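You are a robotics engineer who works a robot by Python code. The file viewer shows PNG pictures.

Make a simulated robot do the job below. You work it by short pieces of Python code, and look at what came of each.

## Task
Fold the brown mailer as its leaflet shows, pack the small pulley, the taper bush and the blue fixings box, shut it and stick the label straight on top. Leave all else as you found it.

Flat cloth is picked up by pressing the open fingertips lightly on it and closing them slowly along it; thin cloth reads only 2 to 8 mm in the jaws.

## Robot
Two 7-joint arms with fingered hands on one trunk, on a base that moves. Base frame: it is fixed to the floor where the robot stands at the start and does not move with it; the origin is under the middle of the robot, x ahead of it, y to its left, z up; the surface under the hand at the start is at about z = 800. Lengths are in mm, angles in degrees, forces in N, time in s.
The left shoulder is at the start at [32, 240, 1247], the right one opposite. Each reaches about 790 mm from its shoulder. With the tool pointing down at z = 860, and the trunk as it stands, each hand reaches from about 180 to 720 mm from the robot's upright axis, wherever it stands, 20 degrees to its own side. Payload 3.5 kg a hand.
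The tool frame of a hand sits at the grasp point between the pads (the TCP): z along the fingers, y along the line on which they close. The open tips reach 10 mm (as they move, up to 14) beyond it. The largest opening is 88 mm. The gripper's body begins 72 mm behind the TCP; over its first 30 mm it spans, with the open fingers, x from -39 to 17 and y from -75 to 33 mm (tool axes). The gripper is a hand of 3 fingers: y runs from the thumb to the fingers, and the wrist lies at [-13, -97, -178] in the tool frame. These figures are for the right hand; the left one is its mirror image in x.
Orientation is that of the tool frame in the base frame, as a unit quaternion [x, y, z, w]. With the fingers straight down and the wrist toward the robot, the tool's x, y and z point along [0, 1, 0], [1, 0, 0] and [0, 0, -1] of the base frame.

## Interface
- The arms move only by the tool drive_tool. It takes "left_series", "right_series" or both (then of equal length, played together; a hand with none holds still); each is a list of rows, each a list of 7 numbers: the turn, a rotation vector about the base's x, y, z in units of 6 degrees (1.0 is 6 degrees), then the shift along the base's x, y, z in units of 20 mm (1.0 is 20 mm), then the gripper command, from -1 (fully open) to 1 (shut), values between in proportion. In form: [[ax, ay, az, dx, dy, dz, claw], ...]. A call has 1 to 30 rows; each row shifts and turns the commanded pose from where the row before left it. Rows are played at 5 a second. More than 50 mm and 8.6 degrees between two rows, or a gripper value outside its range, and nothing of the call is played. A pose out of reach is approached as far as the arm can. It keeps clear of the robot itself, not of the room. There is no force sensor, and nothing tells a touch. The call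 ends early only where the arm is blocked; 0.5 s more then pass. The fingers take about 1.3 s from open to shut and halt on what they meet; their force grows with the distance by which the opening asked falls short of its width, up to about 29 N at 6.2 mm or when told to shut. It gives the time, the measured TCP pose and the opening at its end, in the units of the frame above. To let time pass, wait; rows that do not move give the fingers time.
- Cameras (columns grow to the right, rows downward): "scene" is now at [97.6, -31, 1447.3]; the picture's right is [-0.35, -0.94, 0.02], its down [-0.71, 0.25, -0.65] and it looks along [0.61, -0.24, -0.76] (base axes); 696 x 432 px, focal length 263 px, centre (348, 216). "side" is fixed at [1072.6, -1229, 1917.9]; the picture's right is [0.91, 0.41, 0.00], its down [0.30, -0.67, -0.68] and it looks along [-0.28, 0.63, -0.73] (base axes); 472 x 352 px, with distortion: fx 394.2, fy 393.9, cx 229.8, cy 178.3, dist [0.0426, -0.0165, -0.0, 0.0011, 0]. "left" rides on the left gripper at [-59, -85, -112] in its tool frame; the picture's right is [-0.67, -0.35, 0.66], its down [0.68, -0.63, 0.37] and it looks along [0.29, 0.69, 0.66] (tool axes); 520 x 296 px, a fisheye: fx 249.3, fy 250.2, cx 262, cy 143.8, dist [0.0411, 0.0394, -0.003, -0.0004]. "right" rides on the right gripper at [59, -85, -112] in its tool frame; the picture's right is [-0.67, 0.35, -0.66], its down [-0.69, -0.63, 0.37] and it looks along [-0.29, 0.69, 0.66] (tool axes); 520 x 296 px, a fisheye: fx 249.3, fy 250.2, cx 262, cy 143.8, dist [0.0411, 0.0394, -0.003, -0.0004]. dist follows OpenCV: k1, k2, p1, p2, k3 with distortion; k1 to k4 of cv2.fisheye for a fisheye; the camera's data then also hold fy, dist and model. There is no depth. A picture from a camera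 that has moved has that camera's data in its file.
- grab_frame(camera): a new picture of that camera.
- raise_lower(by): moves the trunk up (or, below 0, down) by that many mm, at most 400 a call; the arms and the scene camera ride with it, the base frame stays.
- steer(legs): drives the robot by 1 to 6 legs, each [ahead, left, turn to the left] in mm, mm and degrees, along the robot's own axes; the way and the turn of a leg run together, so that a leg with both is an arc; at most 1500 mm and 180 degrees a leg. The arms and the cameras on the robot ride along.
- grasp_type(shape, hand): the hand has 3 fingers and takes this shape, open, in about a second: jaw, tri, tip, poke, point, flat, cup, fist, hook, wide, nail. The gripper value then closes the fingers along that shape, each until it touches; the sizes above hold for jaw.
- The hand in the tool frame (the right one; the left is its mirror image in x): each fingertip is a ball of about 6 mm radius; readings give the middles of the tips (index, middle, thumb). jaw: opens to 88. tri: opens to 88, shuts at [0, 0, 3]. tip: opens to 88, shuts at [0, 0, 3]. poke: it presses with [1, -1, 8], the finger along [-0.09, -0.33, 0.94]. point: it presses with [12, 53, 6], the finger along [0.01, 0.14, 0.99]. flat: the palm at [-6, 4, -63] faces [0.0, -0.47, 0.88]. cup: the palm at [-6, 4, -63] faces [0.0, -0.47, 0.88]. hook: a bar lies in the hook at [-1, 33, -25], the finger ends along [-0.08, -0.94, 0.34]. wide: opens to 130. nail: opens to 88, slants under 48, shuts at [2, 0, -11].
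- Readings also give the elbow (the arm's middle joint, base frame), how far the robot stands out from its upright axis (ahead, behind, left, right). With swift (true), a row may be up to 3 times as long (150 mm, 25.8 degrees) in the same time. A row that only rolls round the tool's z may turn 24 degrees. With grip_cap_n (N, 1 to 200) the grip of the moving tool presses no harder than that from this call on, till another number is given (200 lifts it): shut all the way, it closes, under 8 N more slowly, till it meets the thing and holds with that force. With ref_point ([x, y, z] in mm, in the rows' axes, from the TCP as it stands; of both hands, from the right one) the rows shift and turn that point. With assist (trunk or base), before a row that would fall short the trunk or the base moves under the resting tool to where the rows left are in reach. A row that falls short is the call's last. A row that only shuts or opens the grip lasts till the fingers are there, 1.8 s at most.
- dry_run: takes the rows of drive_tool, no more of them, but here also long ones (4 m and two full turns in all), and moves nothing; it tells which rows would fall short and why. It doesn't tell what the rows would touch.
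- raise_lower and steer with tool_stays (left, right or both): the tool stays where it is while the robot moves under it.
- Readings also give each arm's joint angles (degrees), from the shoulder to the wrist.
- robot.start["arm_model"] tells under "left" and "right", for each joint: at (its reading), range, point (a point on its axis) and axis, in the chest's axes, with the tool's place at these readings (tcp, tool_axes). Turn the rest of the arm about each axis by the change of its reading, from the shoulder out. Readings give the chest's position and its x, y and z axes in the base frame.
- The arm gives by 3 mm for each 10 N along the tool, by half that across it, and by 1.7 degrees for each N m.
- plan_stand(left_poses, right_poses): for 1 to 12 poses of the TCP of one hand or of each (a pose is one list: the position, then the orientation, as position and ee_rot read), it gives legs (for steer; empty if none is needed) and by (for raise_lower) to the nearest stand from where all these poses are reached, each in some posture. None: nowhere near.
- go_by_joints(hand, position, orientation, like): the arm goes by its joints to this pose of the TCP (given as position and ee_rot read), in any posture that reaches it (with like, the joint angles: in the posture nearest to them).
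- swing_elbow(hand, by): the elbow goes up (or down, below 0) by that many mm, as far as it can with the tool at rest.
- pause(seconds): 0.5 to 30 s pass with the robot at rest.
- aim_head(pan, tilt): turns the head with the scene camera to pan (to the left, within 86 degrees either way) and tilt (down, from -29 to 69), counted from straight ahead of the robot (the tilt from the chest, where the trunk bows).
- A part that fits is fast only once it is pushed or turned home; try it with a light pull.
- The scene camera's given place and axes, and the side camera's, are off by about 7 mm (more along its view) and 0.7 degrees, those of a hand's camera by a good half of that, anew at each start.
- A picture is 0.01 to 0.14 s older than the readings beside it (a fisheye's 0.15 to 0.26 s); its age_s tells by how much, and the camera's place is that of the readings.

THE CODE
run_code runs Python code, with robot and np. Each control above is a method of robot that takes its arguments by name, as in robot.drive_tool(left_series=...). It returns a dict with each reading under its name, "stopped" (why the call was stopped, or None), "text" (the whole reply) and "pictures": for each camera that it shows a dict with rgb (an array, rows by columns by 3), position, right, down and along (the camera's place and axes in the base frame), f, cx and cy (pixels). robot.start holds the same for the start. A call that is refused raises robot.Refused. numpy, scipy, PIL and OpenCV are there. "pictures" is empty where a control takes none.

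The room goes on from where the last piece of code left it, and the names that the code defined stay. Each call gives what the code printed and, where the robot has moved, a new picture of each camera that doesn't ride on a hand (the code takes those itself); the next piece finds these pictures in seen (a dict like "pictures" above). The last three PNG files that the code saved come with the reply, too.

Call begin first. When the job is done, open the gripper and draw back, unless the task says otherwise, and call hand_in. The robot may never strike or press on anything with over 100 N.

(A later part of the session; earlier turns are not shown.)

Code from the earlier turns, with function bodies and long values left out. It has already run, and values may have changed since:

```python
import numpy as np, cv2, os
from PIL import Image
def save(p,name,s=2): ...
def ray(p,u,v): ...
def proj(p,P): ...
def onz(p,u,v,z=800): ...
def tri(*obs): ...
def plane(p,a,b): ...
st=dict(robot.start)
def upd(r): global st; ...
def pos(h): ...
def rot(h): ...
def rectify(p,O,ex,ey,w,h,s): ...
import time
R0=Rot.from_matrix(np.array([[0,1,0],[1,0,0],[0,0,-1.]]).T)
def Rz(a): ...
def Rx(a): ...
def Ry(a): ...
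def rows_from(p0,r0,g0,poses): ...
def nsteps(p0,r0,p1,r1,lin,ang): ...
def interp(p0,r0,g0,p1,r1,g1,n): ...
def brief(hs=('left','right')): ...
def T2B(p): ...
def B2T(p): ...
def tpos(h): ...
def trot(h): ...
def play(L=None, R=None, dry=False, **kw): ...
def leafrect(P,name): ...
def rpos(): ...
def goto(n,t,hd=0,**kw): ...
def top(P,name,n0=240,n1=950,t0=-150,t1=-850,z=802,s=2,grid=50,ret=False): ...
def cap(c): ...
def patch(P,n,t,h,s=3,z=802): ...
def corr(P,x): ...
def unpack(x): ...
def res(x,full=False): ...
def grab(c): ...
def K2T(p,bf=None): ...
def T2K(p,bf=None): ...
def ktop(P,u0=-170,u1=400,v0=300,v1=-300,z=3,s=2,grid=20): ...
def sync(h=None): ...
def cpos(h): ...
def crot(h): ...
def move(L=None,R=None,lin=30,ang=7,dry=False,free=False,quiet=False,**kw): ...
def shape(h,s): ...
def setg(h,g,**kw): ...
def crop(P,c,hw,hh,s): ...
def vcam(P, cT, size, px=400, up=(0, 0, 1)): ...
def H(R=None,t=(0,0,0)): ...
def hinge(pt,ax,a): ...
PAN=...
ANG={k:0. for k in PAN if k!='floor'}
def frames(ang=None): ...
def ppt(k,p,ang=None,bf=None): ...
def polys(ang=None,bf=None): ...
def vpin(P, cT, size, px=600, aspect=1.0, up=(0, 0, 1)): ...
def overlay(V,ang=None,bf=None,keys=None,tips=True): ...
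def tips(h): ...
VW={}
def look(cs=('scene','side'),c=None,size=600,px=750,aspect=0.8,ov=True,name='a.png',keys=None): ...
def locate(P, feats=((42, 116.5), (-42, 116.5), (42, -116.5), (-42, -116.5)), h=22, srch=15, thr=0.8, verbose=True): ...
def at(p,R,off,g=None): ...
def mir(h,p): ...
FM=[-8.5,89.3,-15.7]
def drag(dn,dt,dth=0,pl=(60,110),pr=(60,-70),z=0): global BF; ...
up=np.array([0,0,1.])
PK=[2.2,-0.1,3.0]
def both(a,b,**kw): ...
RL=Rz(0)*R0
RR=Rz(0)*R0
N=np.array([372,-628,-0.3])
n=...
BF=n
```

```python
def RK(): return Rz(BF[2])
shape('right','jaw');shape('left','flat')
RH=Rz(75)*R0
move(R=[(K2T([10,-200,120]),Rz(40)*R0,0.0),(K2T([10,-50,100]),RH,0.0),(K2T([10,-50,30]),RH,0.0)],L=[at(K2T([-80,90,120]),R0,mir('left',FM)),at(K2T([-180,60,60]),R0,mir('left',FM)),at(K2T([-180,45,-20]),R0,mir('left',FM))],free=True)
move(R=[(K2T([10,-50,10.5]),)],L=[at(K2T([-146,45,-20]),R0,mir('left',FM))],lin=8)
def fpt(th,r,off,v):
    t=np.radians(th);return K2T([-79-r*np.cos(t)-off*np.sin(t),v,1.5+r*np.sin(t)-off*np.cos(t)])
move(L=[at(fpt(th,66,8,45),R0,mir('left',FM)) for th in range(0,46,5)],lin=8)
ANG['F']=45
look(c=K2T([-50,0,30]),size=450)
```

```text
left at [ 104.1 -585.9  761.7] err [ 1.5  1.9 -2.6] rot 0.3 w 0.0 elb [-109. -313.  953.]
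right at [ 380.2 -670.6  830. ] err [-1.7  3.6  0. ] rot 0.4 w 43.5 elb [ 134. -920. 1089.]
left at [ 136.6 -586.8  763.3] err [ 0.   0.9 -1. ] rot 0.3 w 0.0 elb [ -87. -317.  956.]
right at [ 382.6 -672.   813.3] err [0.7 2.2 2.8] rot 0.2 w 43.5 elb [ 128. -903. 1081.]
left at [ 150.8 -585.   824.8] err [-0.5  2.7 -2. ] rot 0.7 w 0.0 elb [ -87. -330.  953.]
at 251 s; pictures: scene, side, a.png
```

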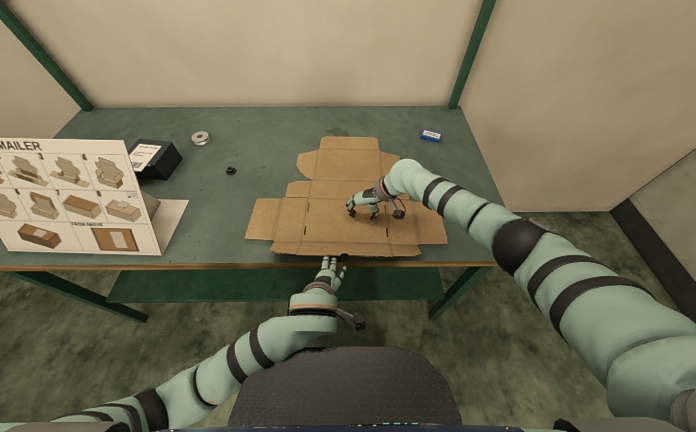

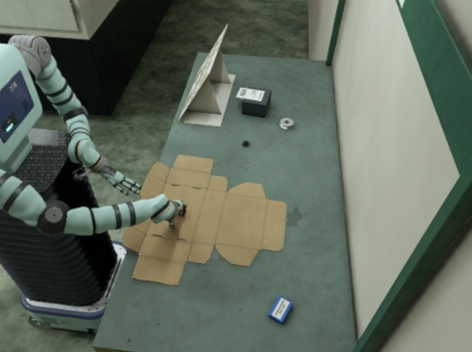

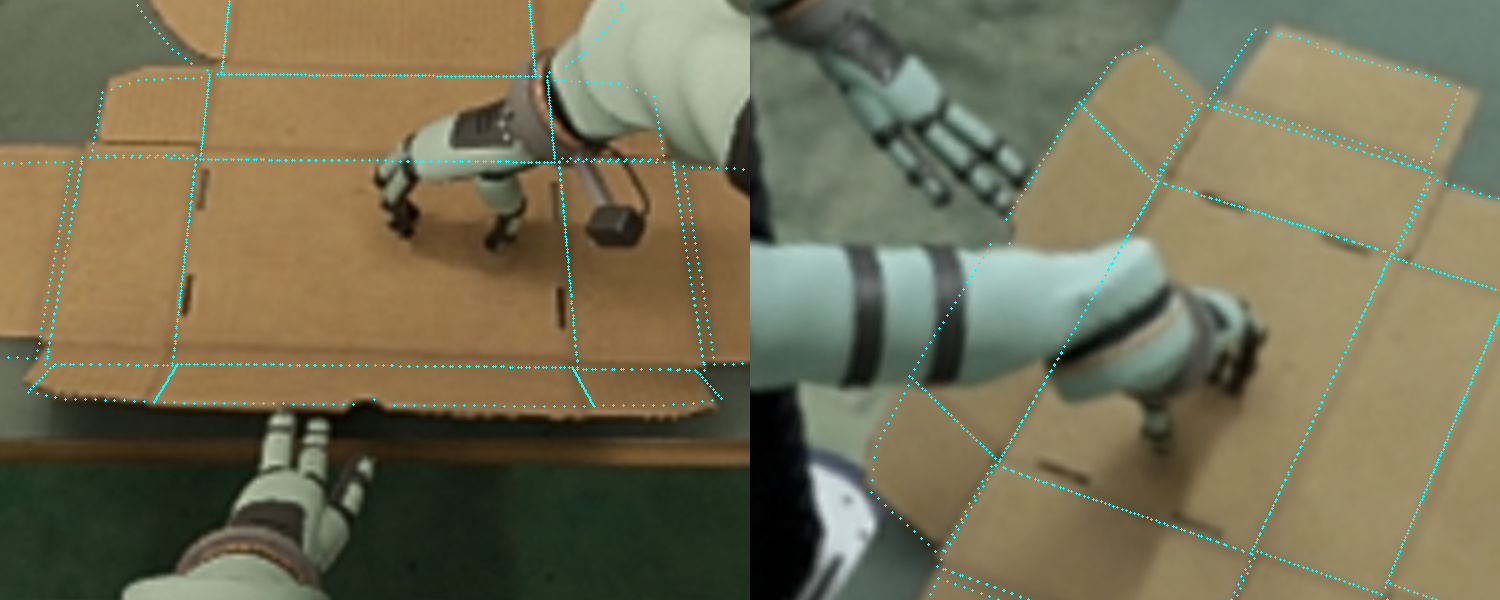

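```python
fe=[(280,179),(280,-179),(370,100),(370,-100),(42,116.5),(-42,116.5),(-42,-116.5),(73,275),(-73,-275)]
print(locate(grab('scene'),fe,srch=20));print(locate(grab('side'),fe,srch=20))
print(st['left_fingertips'],st['right_fingertips'],tips('right'),tips('left'))
look(('left','right'),c=K2T([-100,20,30]),size=300,ov=False)
```

```text
(280, 179) 1.0 [10.8 -7.2]
(280, -179) 0.91 [ 5.6 -5.6]
(370, 100) 1.0 [  8.4 -10.4]
(370, -100) 0.99 [  3.2 -10. ]
(42, 116.5) 0.96 [10.8 -1.2]
(-42, 116.5) 0.96 [11.2  2. ]
(-42, -116.5) 0.78 [3.6 0.8]
(73, 275) 0.99 [13.6 -0.8]
(-73, -275) 0.98 [-0.4 -0.4]
[ 379.11 -624.41   -1.36]
(280, 179) 0.99 [11.2 -7.6]
(280, -179) 0.99 [ 0.4 -8. ]
(370, 100) 0.99 [  8.8 -11.6]
(370, -100) 0.99 [  2.4 -11.6]
(42, 116.5) 0.89 [8.8 0. ]
(-42, 116.5) 0.88 [8. 4.]
(-42, -116.5) 0.81 [0.4 3.6]
(73, 275) 0.99 [14.  -0.4]
(-73, -275) 0.98 [-4.  4.]
[ 377.07 -622.48   -1.92]
[[-9.4, 79.4, -17.9], [10.0, 88.2, -16.4], [-33.5, 46.8, -40.4]] [[4.7, 27.4, 3.1], [-8.9, 28.3, 3.8], [-1.0, -28.6, 2.0]] [[ 387.04 -645.68  811.66]
 [ 400.39 -648.39  810.93]
 [ 377.79 -701.2   812.85]] [[ 230.36 -593.81  842.12]
 [ 239.02 -574.36  840.43]
 [ 198.1  -617.98  865.02]]
at 251 s; pictures: a.png
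```

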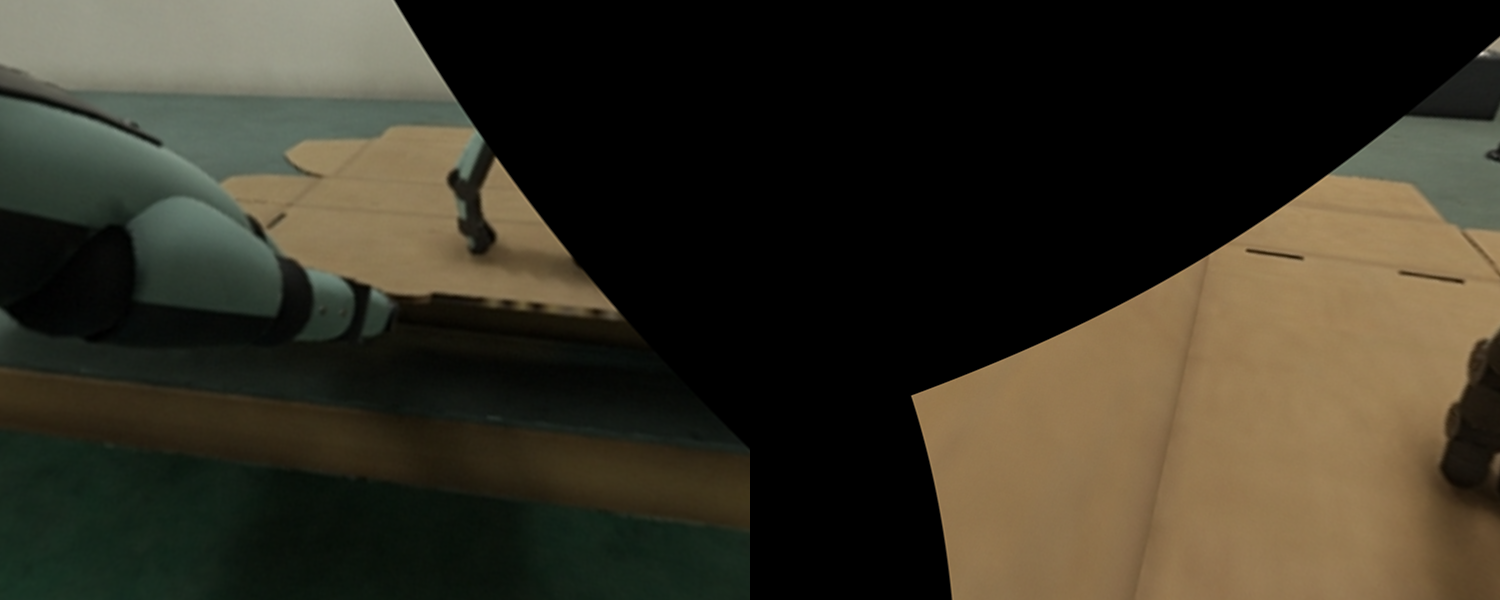

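```python
move(R=[(cpos('right')-up*3.5,)],lin=5)
fe=[(280,179),(370,100),(370,-100),(42,116.5),(-42,116.5),(73,275),(-73,-275)]
BF=locate(grab('side'),fe,srch=20,verbose=False);print(BF,locate(grab('scene'),fe,srch=20,verbose=False))
move(L=[at(fpt(th,64,8,v),R0,mir('left',FM)) for th,v in zip(range(40,91,5),np.linspace(45,35,11))],lin=6)
print(locate(grab('side'),fe,srch=20,verbose=False))
ANG['F']=90
look(c=K2T([-50,0,30]),size=450)
```

```text
right at [ 384.4 -671.6  814.4] err [2.5 2.6 7.4] rot 0.2 w 44.5 elb [ 132. -900. 1082.]
[ 376.37 -624.54   -1.3 ] [ 376.59 -624.52   -1.31]
left at [ 201.2 -593.9  849.1] err [ 0.3  2.1 -0.7] rot 0.3 w 0.0 elb [ -51. -351.  955.]
[ 382.34 -623.91   -3.18]
at 255 s; pictures: scene, side, a.png
```

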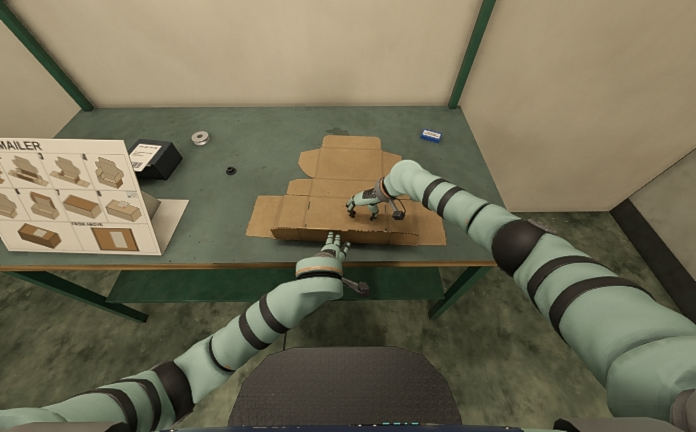

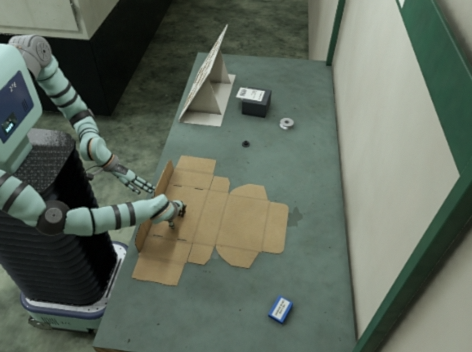

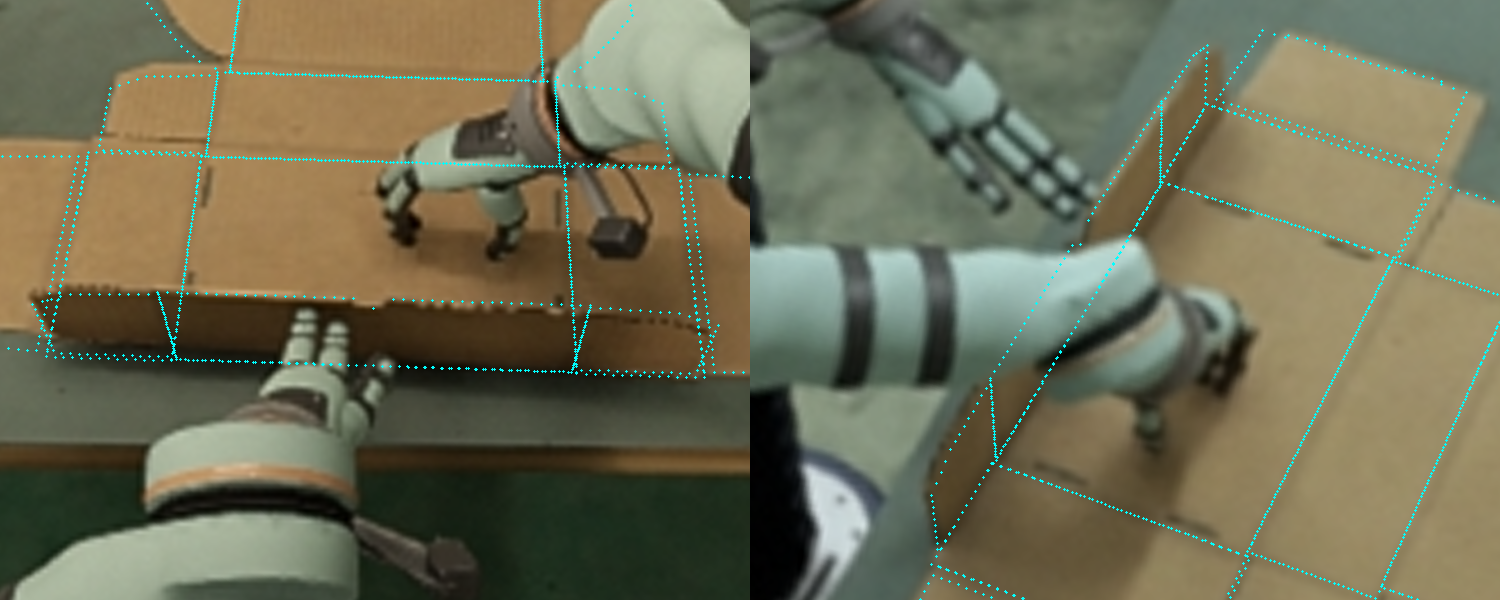

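```python
from matplotlib.path import Path as MPath
```

```text
Traceback (most recent call last):
  File "code28", line 2, in <module>
    from matplotlib.path import Path as MPath
ModuleNotFoundError: No module named 'matplotlib'
at 255 s; pictures: none, as the robot has not moved
```

```python
from scipy.ndimage import map_coordinates
MASK={}
for k in PAN:
    m=np.zeros((600,600),np.uint8);cv2.fillPoly(m,[np.array([(v+300,u+200) for u,v in PAN[k][3]],np.int32)],1);MASK[k]=cv2.erode(m,np.ones((3,3)))
def ishinge(k,a,b):
    for kk,(par,pt,ax,_) in PAN.items():
        if par and (kk==k or par==k):
            i=0 if ax[1] else 1
            if abs(a[i]-pt[i])<0.6 and abs(b[i]-pt[i])<0.6: return True
    return False
EDG={}
for k in PAN:
    p=np.array(PAN[k][3],float);pts=[];ds=[]
    for i in range(len(p)):
        a,b=p[i],p[(i+1)%len(p)];Ln=np.linalg.norm(b-a)
        if Ln<8: continue
        n=max(1,int(Ln/5));s=(np.arange(n)+.5)/n
        pts.append(a+s[:,None]*(b-a));ds.append(np.tile((b-a)/Ln,(n,1)))
    EDG[k]=(np.concatenate(pts),np.concatenate(ds))
def desc(k): return [k]+[d for c in PAN if PAN[c][0]==k for d in desc(c)]
def prep(P):
    if 'g' not in P:
        im=np.log(cv2.GaussianBlur(P['rgb'].astype(np.float32),(0,0),0.8)+10)
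        P['g']=[(cv2.Sobel(im[...,c],cv2.CV_32F,1,0)/8,cv2.Sobel(im[...,c],cv2.CV_32F,0,1)/8) for c in (0,)]
        r=P['rgb'].astype(np.float32);card=((r[...,0]>r[...,1]*1.1)&(r[...,1]>r[...,2]*1.15)).astype(np.uint8)
        P['card']=cv2.dilate(card,np.ones((5,5)))
    return P
def score(Ps,ang,bf,keys):
    Tm=frames(ang);tot=0
    pts=np.concatenate([np.c_[EDG[k][0],np.full(len(EDG[k][0]),1.5)]@Tm[k][:3,:3].T+Tm[k][:3,3] for k in keys])
    ds=np.concatenate([np.c_[EDG[k][1],np.zeros(len(EDG[k][0]))]@Tm[k][:3,:3].T for k in keys])
    W=T2B(K2T(pts,bf));W2=T2B(K2T(pts+ds,bf))
    for P in Ps:
        prep(P);o=T2K(B2T(P['position']),bf);vis=np.ones(len(pts),bool)
        for k in PAN:
            Mi=np.linalg.inv(Tm[k]);ol=Mi[:3,:3]@o+Mi[:3,3];pl=pts@Mi[:3,:3].T+Mi[:3,3]
            den=pl[:,2]-ol[2];den[np.abs(den)<1e-6]=1e-6;t=(1.5-ol[2])/den;x=ol+t[:,None]*(pl-ol)
            ok=(t>0)&((1-t)*np.linalg.norm(pl-ol,axis=1)>4)
            iu=np.clip(x[:,0]+200,0,599).astype(int);iv=np.clip(x[:,1]+300,0,599).astype(int)
            vis&=~(ok&(MASK[k][iu,iv]>0))
        a=proj(P,W);d=proj(P,W2)-a;ln=np.linalg.norm(d,axis=1)+1e-9;d/=ln[:,None];Hh,Ww=P['rgb'].shape[:2]
        vis&=(a[:,0]>1)&(a[:,0]<Ww-2)&(a[:,1]>1)&(a[:,1]<Hh-2)
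        a=a[vis];d=d[vis];gx,gy=[map_coordinates(g,[a[:,1],a[:,0]],order=1) for g in P['g'][0]]
        gn=np.abs(-gx*d[:,1]+gy*d[:,0])-np.abs(gx*d[:,0]+gy*d[:,1])
        tot+=(np.tanh(gn/0.08)*P['card'][a[:,1].astype(int),a[:,0].astype(int)]).sum()
    return tot
def fitang(Ps,k,lo=None,hi=None,step=1.,keys=None,setit=True):
    lo=ANG[k]-40 if lo is None else lo;hi=ANG[k]+40 if hi is None else hi
    xs=np.arange(lo,hi+.1,step);sc=np.array([score(Ps,{k:x},BF,keys or desc(k)) for x in xs]);i=sc.argmax()
    if setit: ANG[k]=float(xs[i])
    return k,xs[i],round(sc[i]-np.median(sc),1)
def fitbf(Ps,keys=None,rng=8):
    global BF
    keys=keys or list(PAN);b=BF.copy()
    for r_,stp in ((rng,rng/5),(2,.5),(1,.25)):
        for it in range(2):
            for j in range(3):
                f=1 if j<2 else 0.3;xs=np.arange(-r_,r_+.01,stp)*f;e=np.eye(3)[j]
                sc=[score(Ps,None,b+x*e,keys) for x in xs];b=b+xs[int(np.argmax(sc))]*e
    BF=b;return b
def shots(cs=('scene','side')):
    for c in cs: VW[c+'0']=grab(c)
    return [VW[c+'0'] for c in cs]
def show(cs=('scene','side'),c=None,size=600,px=750,aspect=0.8,ov=True,name='a.png',keys=None):
    c=K2T([30,0,50]) if c is None else c;ims=[]
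    for i,cam in enumerate(cs):
        V=vpin(VW[cam+'0'],c,size[i] if isinstance(size,(list,tuple)) else size,px,aspect);VW[cam]=V
        ims.append(overlay(V,keys=keys) if ov else V['rgb'])
    out=np.vstack([np.hstack(ims[:2]),np.hstack(ims[2:])]) if len(ims)==4 else np.hstack(ims)
    Image.fromarray(out).save(name)
BF=np.array([382.3,-623.9,-3.18]);t0=time.time()
Ps=shots();print(fitbf(Ps,['oL','iL','oR','iR','lid','wL','wR','tuck','eBL','eBR']),fitang(Ps,'F'),time.time()-t0)
move(L=[at(fpt(th,64,8,35),R0,mir('left',FM)) for th in range(85,19,-5)],lin=10)
upd(robot.pause(seconds=1))
Ps=shots();print(fitbf(Ps,['oL','iL','oR','iR','lid','wL','wR','tuck','eBL','eBR']),fitang(Ps,'F',0,100))
show(c=K2T([-50,0,30]),size=450)
```

```text
[ 381.2  -622.55   -2.7 ] ('F', np.float64(61.0), np.float64(85.3)) 4.722835540771484
left at [ 152.6 -589.   800.6] err [0.8 0.4 0.4] rot 0.2 w 81.0 elb [ -81. -323.  953.]
[ 381.45 -622.2    -3.03] ('F', np.float64(54.0), np.float64(88.0))
at 260 s; pictures: scene, side, a.png
```

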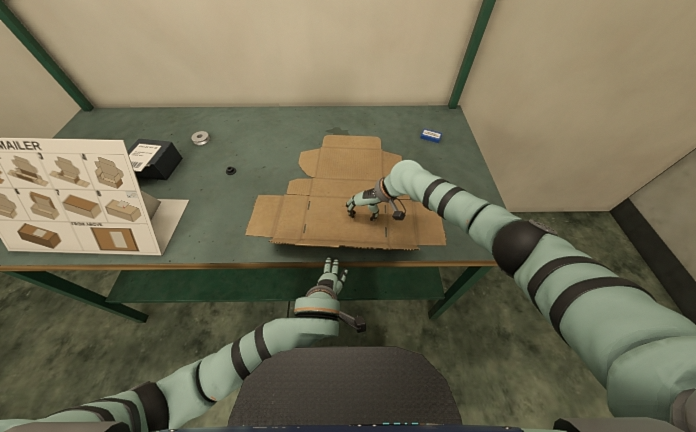

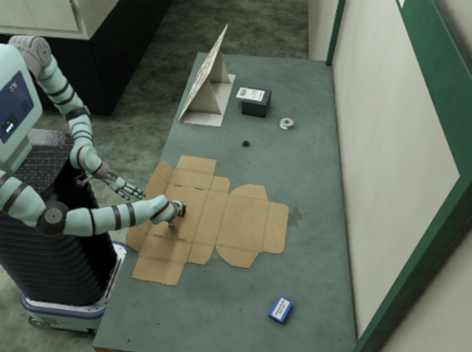

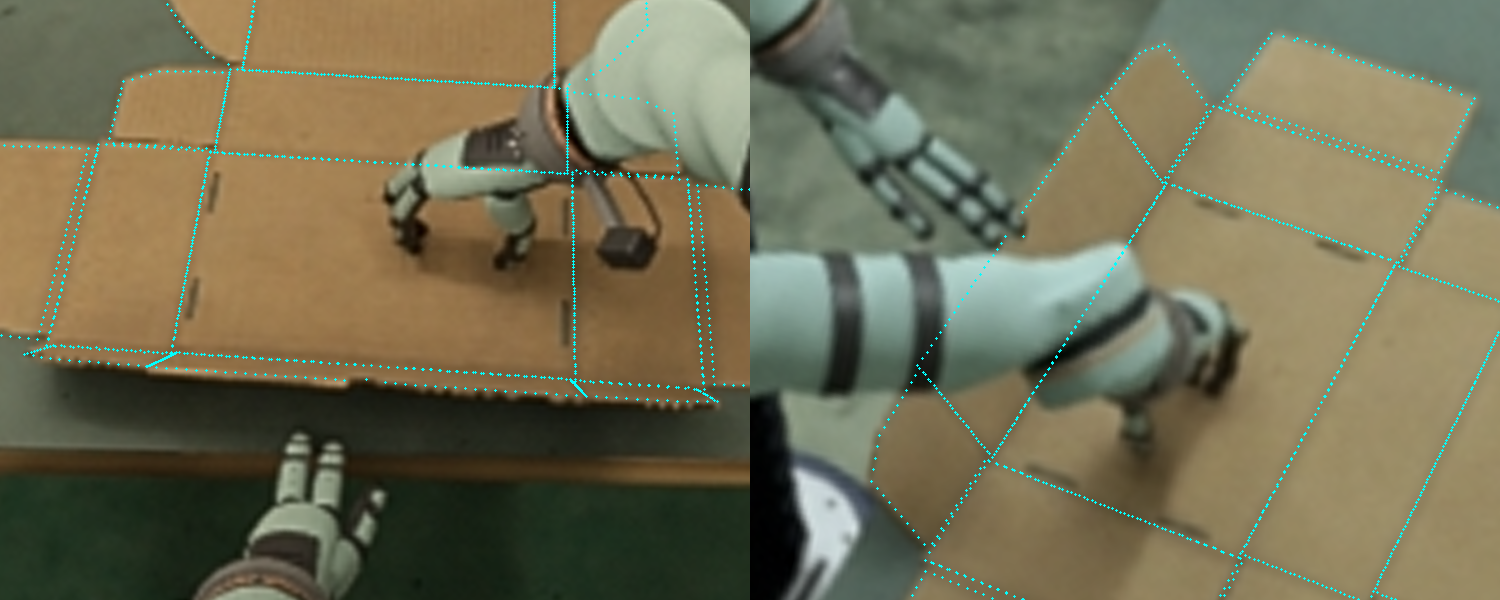

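```python
FLAT=['oL','iL','oR','iR','lid','wL','wR','tuck','eBL','eBR']
move(R=[(cpos('right')+up*25,),(K2T([2,-15,35]),RK()*Rz(85)*R0,-0.7),(K2T([2,-15,20]),)],quiet=True,free=True)
move(R=[(K2T([2,-15,7]),)],lin=6)
RP=RK()*Rz(-10)*R0
move(L=[at(fpt(th,60,9,0),RP,mir('left',FM)) for th in (30,45)],quiet=True)
move(L=[at(fpt(th,60,7.5,0),RP,mir('left',FM)) for th in range(50,126,5)],lin=10)
print(tips('left'),tips('right'))
Ps=shots();print(fitbf(Ps,FLAT),fitang(Ps,'F',90,140))
show(c=K2T([-50,0,30]),size=450)
```

```text
right at [ 383.5 -636.7  811.9] err [0.9 0.6 4.9] rot 0.7 w 72.8 elb [ 140. -857. 1090.]
left at [ 242.7 -605.3  838.4] err [ 0.8  2.3 -0.9] rot 0.0 w 81.0 elb [   7. -326.  983.]
[[ 318.8  -632.44  858.7 ]
 [ 333.67 -616.59  858.4 ]
 [ 280.68 -648.55  878.8 ]] [[ 385.95 -592.56  810.07]
 [ 401.39 -593.35  809.44]
 [ 378.22 -679.64  809.  ]]
[ 382.55 -620.6    -3.11] ('F', np.float64(125.0), np.float64(63.7))
at 268 s; pictures: scene, side, a.png
```

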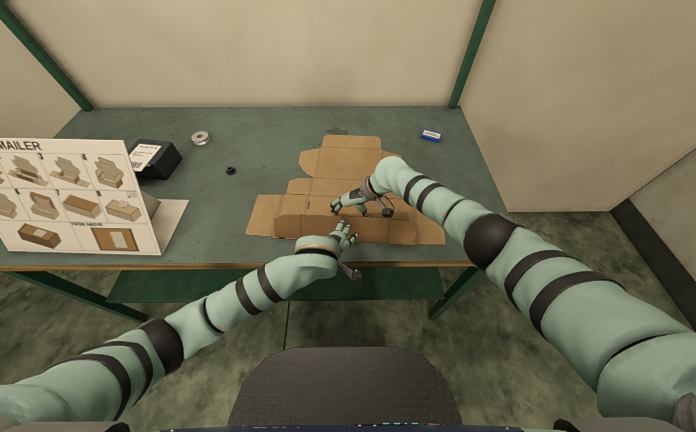

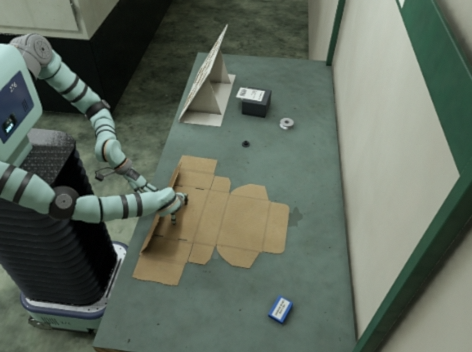

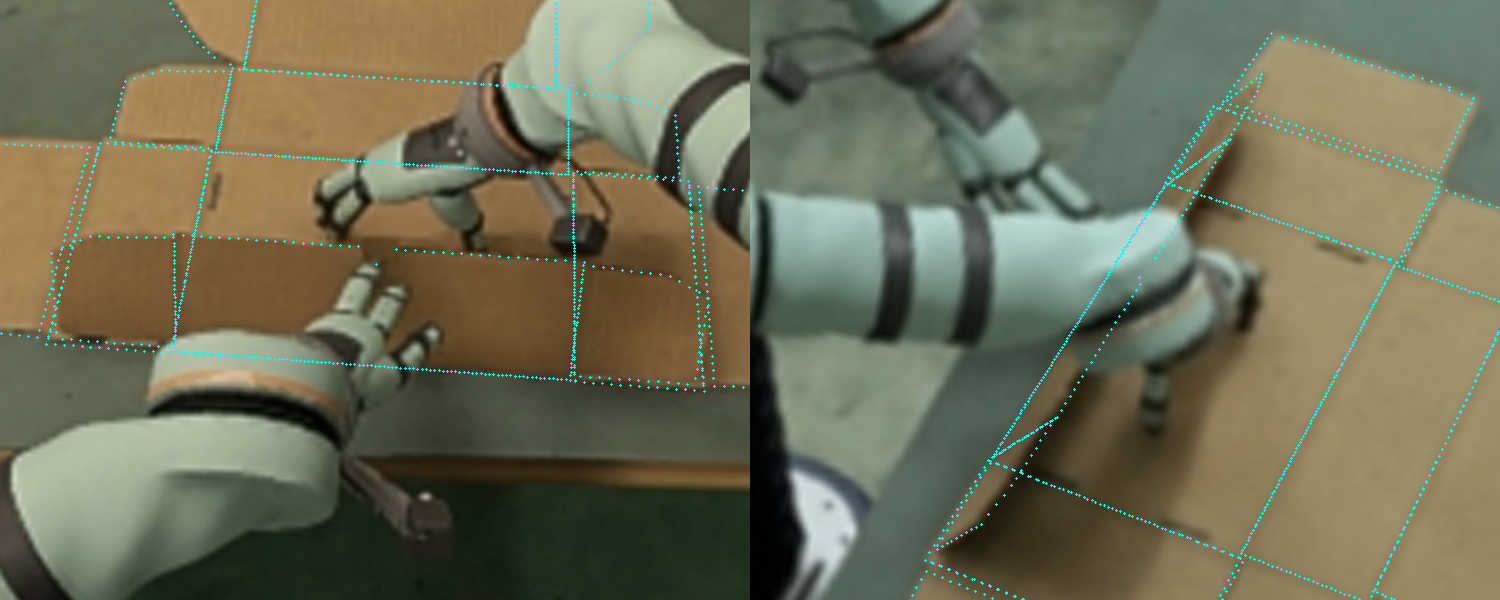

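```python
move(L=[at(fpt(th,60,7.5,0),RP,mir('left',FM)) for th in range(120,55,-5)]+[at(K2T([-140,60,110]),RP,mir('left',FM))],lin=15,quiet=True)
Ps=shots();print(fitang(Ps,'F',70,125))
upd(robot.pause(seconds=15))
Ps=shots();print(fitang(Ps,'F',70,125))
show(c=K2T([-50,0,30]),size=450)
```

```text
('F', np.float64(81.0), np.float64(45.0))
('F', np.float64(81.0), np.float64(48.0))
at 287 s; pictures: scene, side, a.png
```

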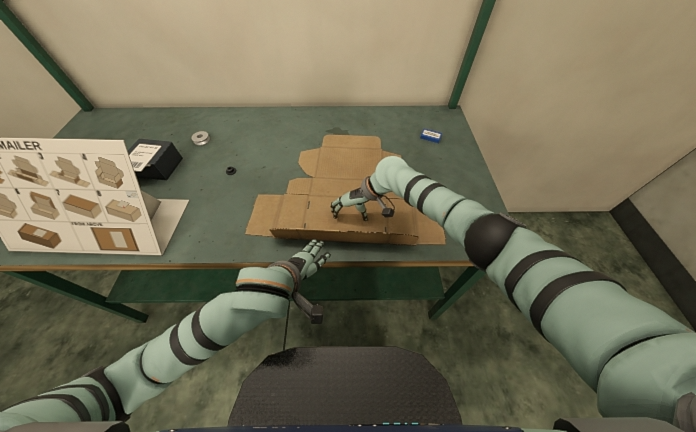

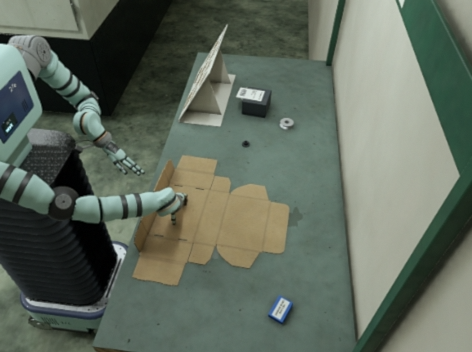

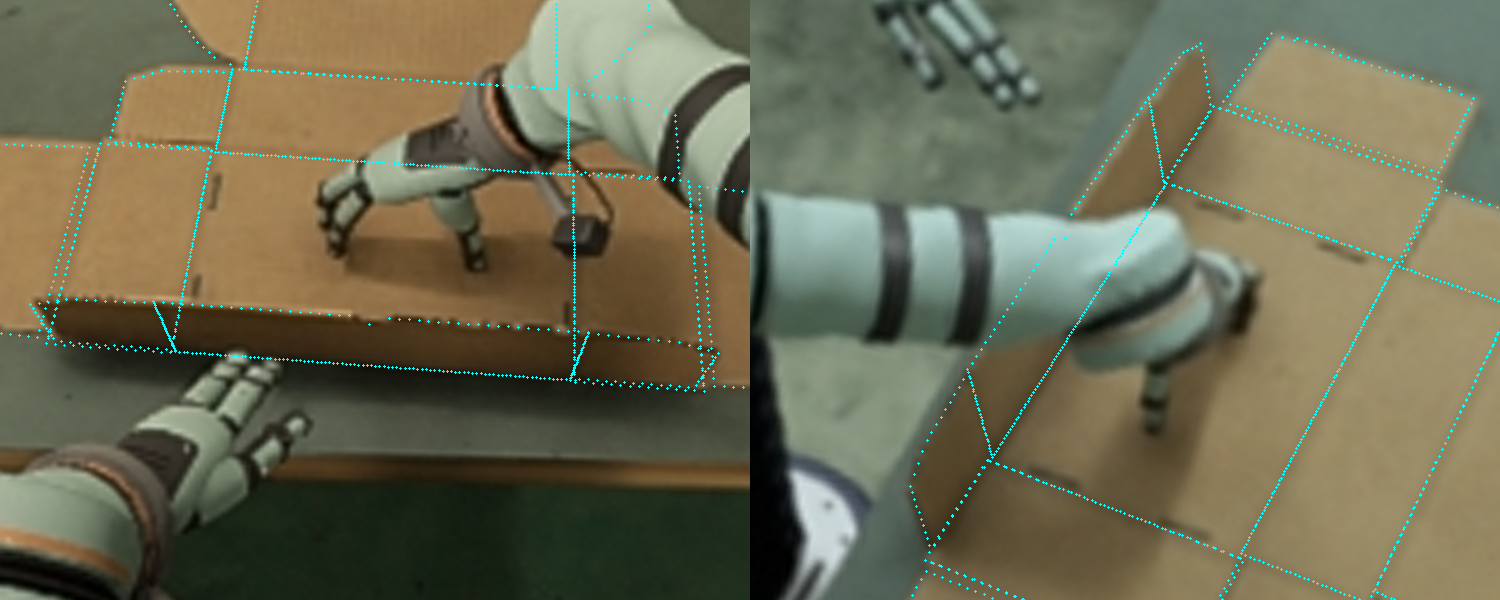

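```python
move(R=[(cpos('right')+up*25,),(K2T([16,-15,30]),RK()*Rz(85)*R0,-0.7),(K2T([16,-15,20]),)],quiet=True,free=True)
move(R=[(K2T([16,-15,8]),)],lin=6)
RP=RK()*Rz(-10)*Ry(10)*R0
move(L=[at(fpt(65,58,9,5),RP,mir('left',FM))],quiet=True)
move(L=[at(fpt(th,58,7.5,5),RP,mir('left',FM)) for th in range(70,141,5)],lin=10)
Ps=shots();print(fitbf(Ps,FLAT,rng=4),fitang(Ps,'F',120,155))
move(L=[at(fpt(th,58,7.5,5),RP,mir('left',FM)) for th in range(135,65,-5)]+[at(K2T([-130,80,130]),RP,mir('left',FM))],lin=15,quiet=True)
Ps=shots();print(fitang(Ps,'F',70,125))
show(c=K2T([-50,0,30]),size=450)
```

```text
right at [ 397.3 -635.6  811.8] err [-0.5  0.8  3.8] rot 0.4 w 74.9 elb [ 147. -824. 1104.]
left at [ 253.  -601.2  845.9] err [-0.2  0.   1.3] rot 0.5 w 81.0 elb [  27. -344.  986.]
[ 384.15 -621.4    -3.11] ('F', np.float64(139.0), np.float64(35.4))
('F', np.float64(115.0), np.float64(47.7))
at 299 s; pictures: scene, side, a.png
```

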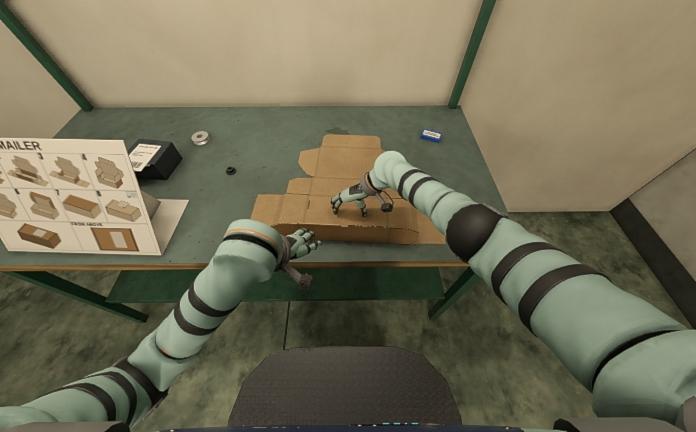

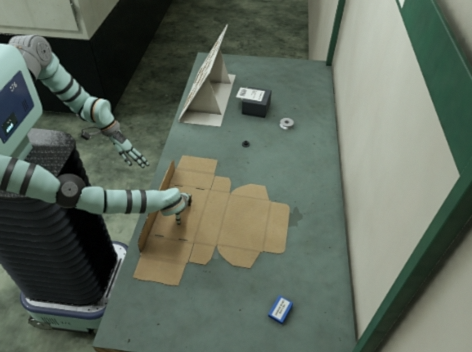

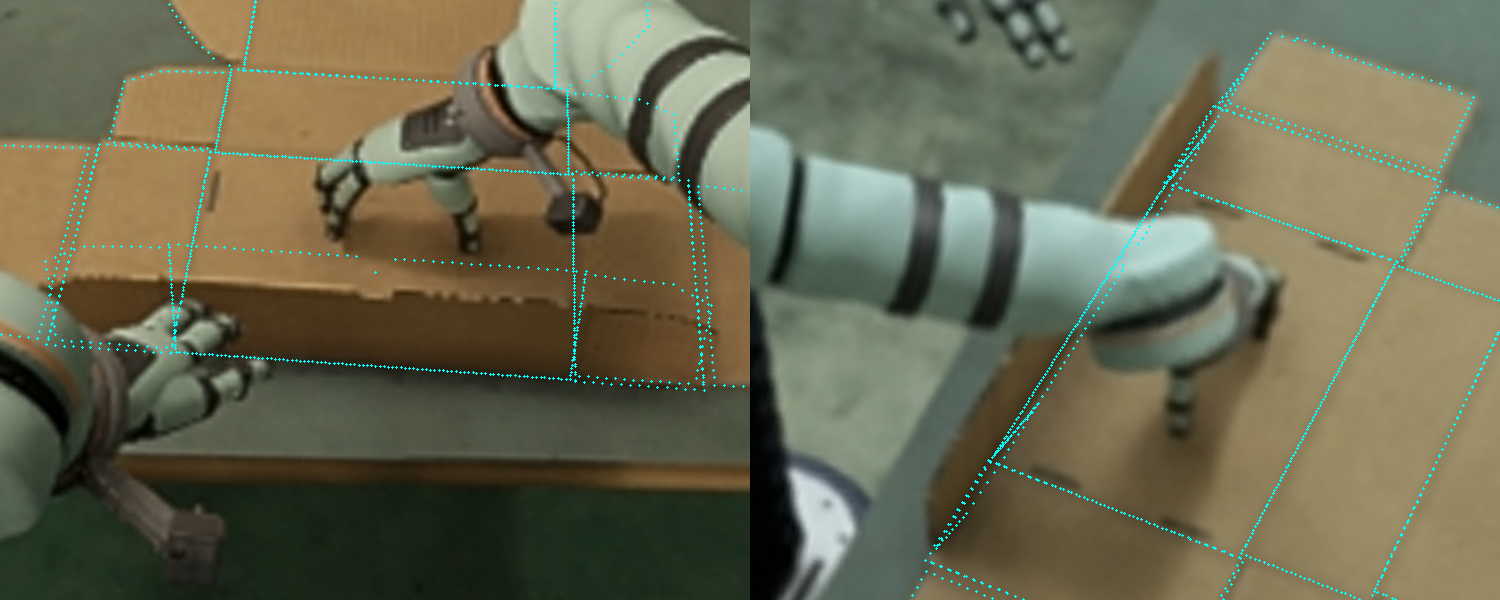

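```python
def score(Ps,ang,bf,keys):
    Tm=frames(ang);tot=0
    pts=np.concatenate([np.c_[EDG[k][0],np.full(len(EDG[k][0]),1.5)]@Tm[k][:3,:3].T+Tm[k][:3,3] for k in keys])
    ds=np.concatenate([np.c_[EDG[k][1],np.zeros(len(EDG[k][0]))]@Tm[k][:3,:3].T for k in keys])
    ns=np.concatenate([np.tile(Tm[k][:3,2],(len(EDG[k][0]),1)) for k in keys])
    W=T2B(K2T(pts,bf));W2=T2B(K2T(pts+ds,bf));Mis={k:np.linalg.inv(Tm[k]) for k in PAN}
    for P in Ps:
        prep(P);o=T2K(B2T(P['position']),bf);vis=np.ones(len(pts),bool)
        vd=pts-o;dist=np.linalg.norm(vd,axis=1);w=np.clip(np.abs((vd*ns).sum(1))/dist/0.2,0.45,1)
        for k in PAN:
            Mi=Mis[k];ol=Mi[:3,:3]@o+Mi[:3,3];pl=pts@Mi[:3,:3].T+Mi[:3,3]
            den=pl[:,2]-ol[2];den[np.abs(den)<1e-6]=1e-6;t=(1.5-ol[2])/den;x=ol+t[:,None]*(pl-ol)
            ok=(t>0)&((1-t)*dist>4)
            iu=np.clip(x[:,0]+200,0,599).astype(int);iv=np.clip(x[:,1]+300,0,599).astype(int)
            vis&=~(ok&(MASK[k][iu,iv]>0))
        a=proj(P,W);d=proj(P,W2)-a;ln=np.linalg.norm(d,axis=1)+1e-9;d/=ln[:,None];Hh,Ww=P['rgb'].shape[:2]
        vis&=(a[:,0]>1)&(a[:,0]<Ww-2)&(a[:,1]>1)&(a[:,1]<Hh-2)
        a=a[vis];d=d[vis];gx,gy=[map_coordinates(g,[a[:,1],a[:,0]],order=1) for g in P['g'][0]]
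        gn=np.abs(-gx*d[:,1]+gy*d[:,0])-np.abs(gx*d[:,0]+gy*d[:,1])
        tot+=(w[vis]*np.tanh(gn/0.12)*P['card'][a[:,1].astype(int),a[:,0].astype(int)]).sum()
    return tot
def fitang(Ps,k,lo=None,hi=None,step=1.,keys=None,setit=True):
    lo=ANG[k]-30 if lo is None else lo;hi=ANG[k]+30 if hi is None else hi
    xs=np.arange(lo,hi+.1,step);sc=np.array([score(Ps,{k:x},BF,keys or desc(k)) for x in xs])
    pk=[i for i in range(len(xs)) if sc[i]==sc[max(0,i-3):i+4].max()];pk.sort(key=lambda i:-sc[i])
    if setit: ANG[k]=float(xs[pk[0]])
    return k+': '+' '.join(f'{xs[i]:.0f}({sc[i]-np.median(sc):.0f})' for i in pk[:2])
print(fitang(Ps,'F',70,125),fitang(Ps[:1],'F',70,125,setit=False),fitang(Ps[1:],'F',70,125,setit=False))
```

```text
F: 92(52) 115(13) F: 94(45) 70(2) F: 97(16) 115(13)
at 299 s; pictures: none, as the robot has not moved
```

```python
ANG['F']=93
move(R=[(cpos('right')+up*30,),(K2T([-40,-220,170]),Rz(60)*R0)],L=[(K2T([-120,200,170]),Rz(-30)*R0)],quiet=True,free=True)
goto(-5,-670);sync()
print(st['stands out'],st['chest position'],st['trunk travel left (down, up)'])
upd(robot.aim_head(pan=0,tilt=58))
shape('right','nail');shape('left','jaw');setg('right',0.0)
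print(st['right_fingertips'])
NT=np.array([0.5,-29.3,-11.2])
for yaw in (90,70,50):
    move(R=[at(K2T([115,-215,8]),RK()*Rz(yaw)*Ry(-5)*R0,NT)],dry=True,lin=49,ang=8.5)
```

```text
robot [  -9.47 -664.45    0.3 ]
[532.0, 254.0, 483.0, 546.0] [167.1, -647.0, 1246.1] [-321.0, 133.0]
[[1.5, 27.3, -11.8], [-8.1, -3.2, -39.8], [0.5, -28.7, -11.5]]
every row is in reach
right fingertips at the last pose, as now bent (base frame): [[691.0, -617.0, 812.0], [707.0, -647.0, 838.0], [703.0, -670.0, 807.0]]
every row is in reach
right fingertips at the last pose, as now bent (base frame): [[710.0, -616.0, 812.0], [715.0, -649.0, 838.0], [704.0, -670.0, 807.0]]
every row is in reach
right fingertips at the last pose, as now bent (base frame): [[729.0, -621.0, 812.0], [722.0, -654.0, 838.0], [704.0, -670.0, 807.0]]
at 309 s; pictures: scene, side
```

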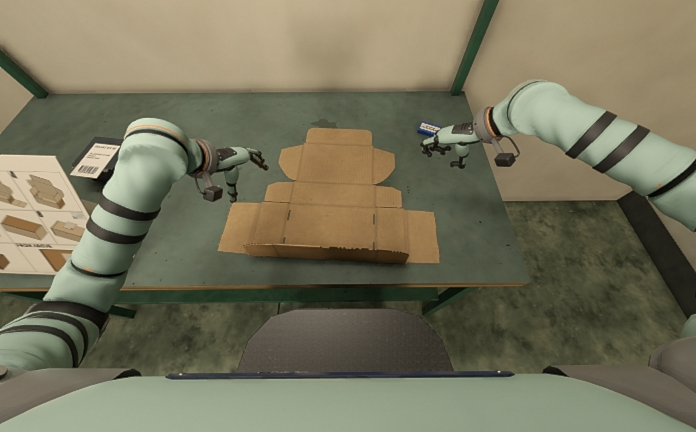

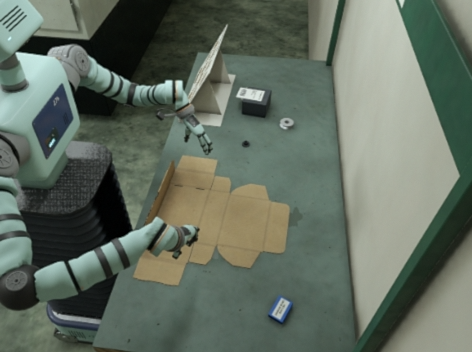

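```python
Ps=shots();print(fitbf(Ps,FLAT,rng=3))
RN=RK()*Rz(88)*Ry(-7)*R0
move(L=[(K2T([10,40,150]),RK()*Rz(-70)*R0,-0.5),(K2T([10,40,25]),)],R=[at(K2T([115,-212,120]),RN,NT),at(K2T([115,-212,25]),RN,NT)],free=True)
move(L=[(K2T([10,40,8.5]),)],lin=6)
for z in (14,11,9,7,5):
    move(R=[at(K2T([115,-212,z]),RN,NT)],lin=8);print(z,T2K(tips('right')[2]),st['right_fingertips'][2])
shots(('left','right'));show(('left','right'),c=K2T([115,-200,10]),size=[160,100],ov=False)
```

```text
[ 388.95 -621.25   -3.26]
left at [ 401.2 -582.3  827.2] err [-0.  -0.4  2.2] rot 0.1 w 65.7 elb [ 136. -340.  981.]
right at [ 495.4 -811.4  817.6] err [ 0.4 -2.2  0.1] rot 0.2 w 43.0 elb [  238. -1028.  1068.]
left at [ 399.6 -583.4  812.4] err [-1.6 -1.5  3.9] rot 0.4 w 65.5 elb [ 132. -339.  979.]
right at [ 495.  -810.2  805.9] err [-0.  -1.  -0.6] rot 0.3 w 43.0 elb [  241. -1018.  1065.]
14 [ 114.95 -212.44   13.92] [0.5, -28.7, -11.5]
right at [ 494.3 -811.   802. ] err [-0.7 -1.9 -1.5] rot 0.3 w 43.0 elb [  238. -1020.  1062.]
11 [ 114.33 -213.32   10.02] [0.5, -28.7, -11.5]
right at [ 495.3 -808.7  800.2] err [ 0.3  0.4 -1.3] rot 0.3 w 43.0 elb [  241. -1015.  1063.]
9 [ 115.19 -210.95    8.22] [0.5, -28.7, -11.5]
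right at [ 495.9 -809.8  799. ] err [ 0.9 -0.7 -0.5] rot 0.3 w 43.0 elb [  241. -1015.  1063.]
7 [ 115.86 -212.03    7.02] [0.5, -28.7, -11.5]
right at [ 495.3 -808.3  799.1] err [0.3 0.8 1.6] rot 0.4 w 43.0 elb [  241. -1017.  1062.]
5 [ 115.31 -210.37    6.54] [0.3, -28.6, -10.9]
at 316 s; pictures: scene, side, a.png
```

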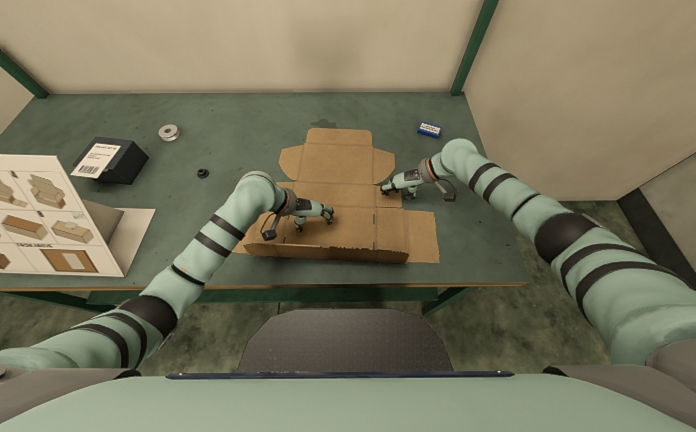

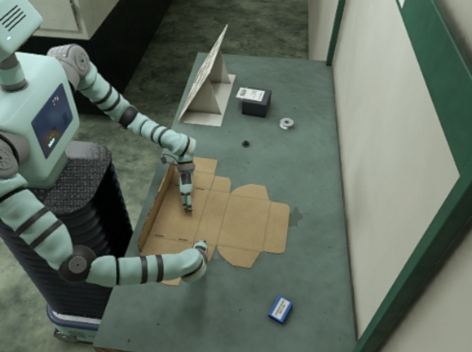

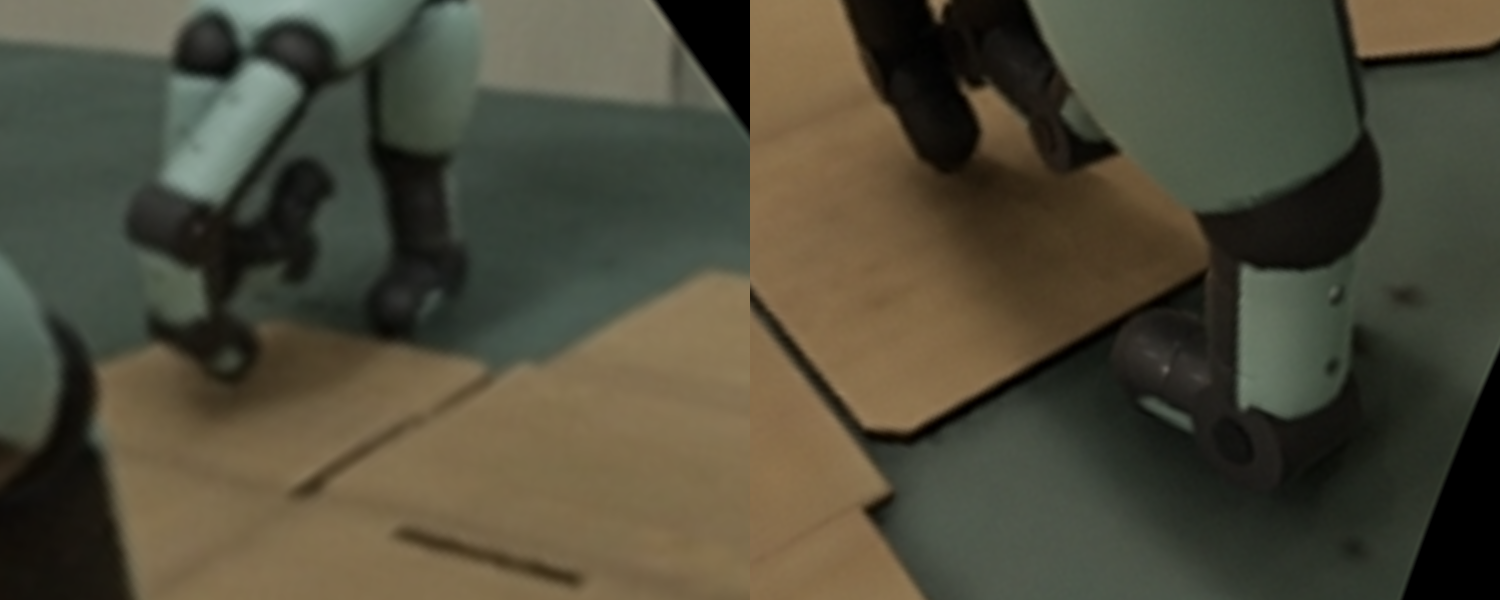

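```python
fe=[(280,179),(370,100),(370,-100),(280,-179),(73,275),(-73,-275),(42,-116.5),(73,-275),(138,194)]
for c in('scene','side','right','left'): print(c,locate(grab(c),fe,srch=12,verbose=False))
move(R=[at(K2T([115,-196,5.5]),RN,NT)],lin=3);print(T2K(tips('right')[2]))
shots(('left','right'));show(('left','right'),c=K2T([115,-200,10]),size=[120,80],ov=False,name='b.png',px=600)
move(R=[at(K2T([115,-194,18]),RN,NT)],lin=3);print(T2K(tips('right')[2]))
shots(('left','right'));show(('left','right'),c=K2T([115,-200,10]),size=[120,80],ov=False,px=600)
```

```text
scene [ 386.55 -622.81   -3.28]
side [ 387.05 -623.87   -3.23]
right [ 386.25 -621.85   -2.98]
left [ 394.46 -619.11   -4.36]
right at [ 497.8 -795.3  798.8] err [ 1.9 -2.1  0.8] rot 0.4 w 44.6 elb [  243. -1007.  1059.]
[ 116.98 -197.29    6.19]
right at [ 495.8 -791.6  810. ] err [-0.3 -0.4 -0.5] rot 0.3 w 43.4 elb [  243. -1014.  1065.]
[ 114.46 -193.12   18.25]
at 320 s; pictures: scene, side, b.png, a.png
```

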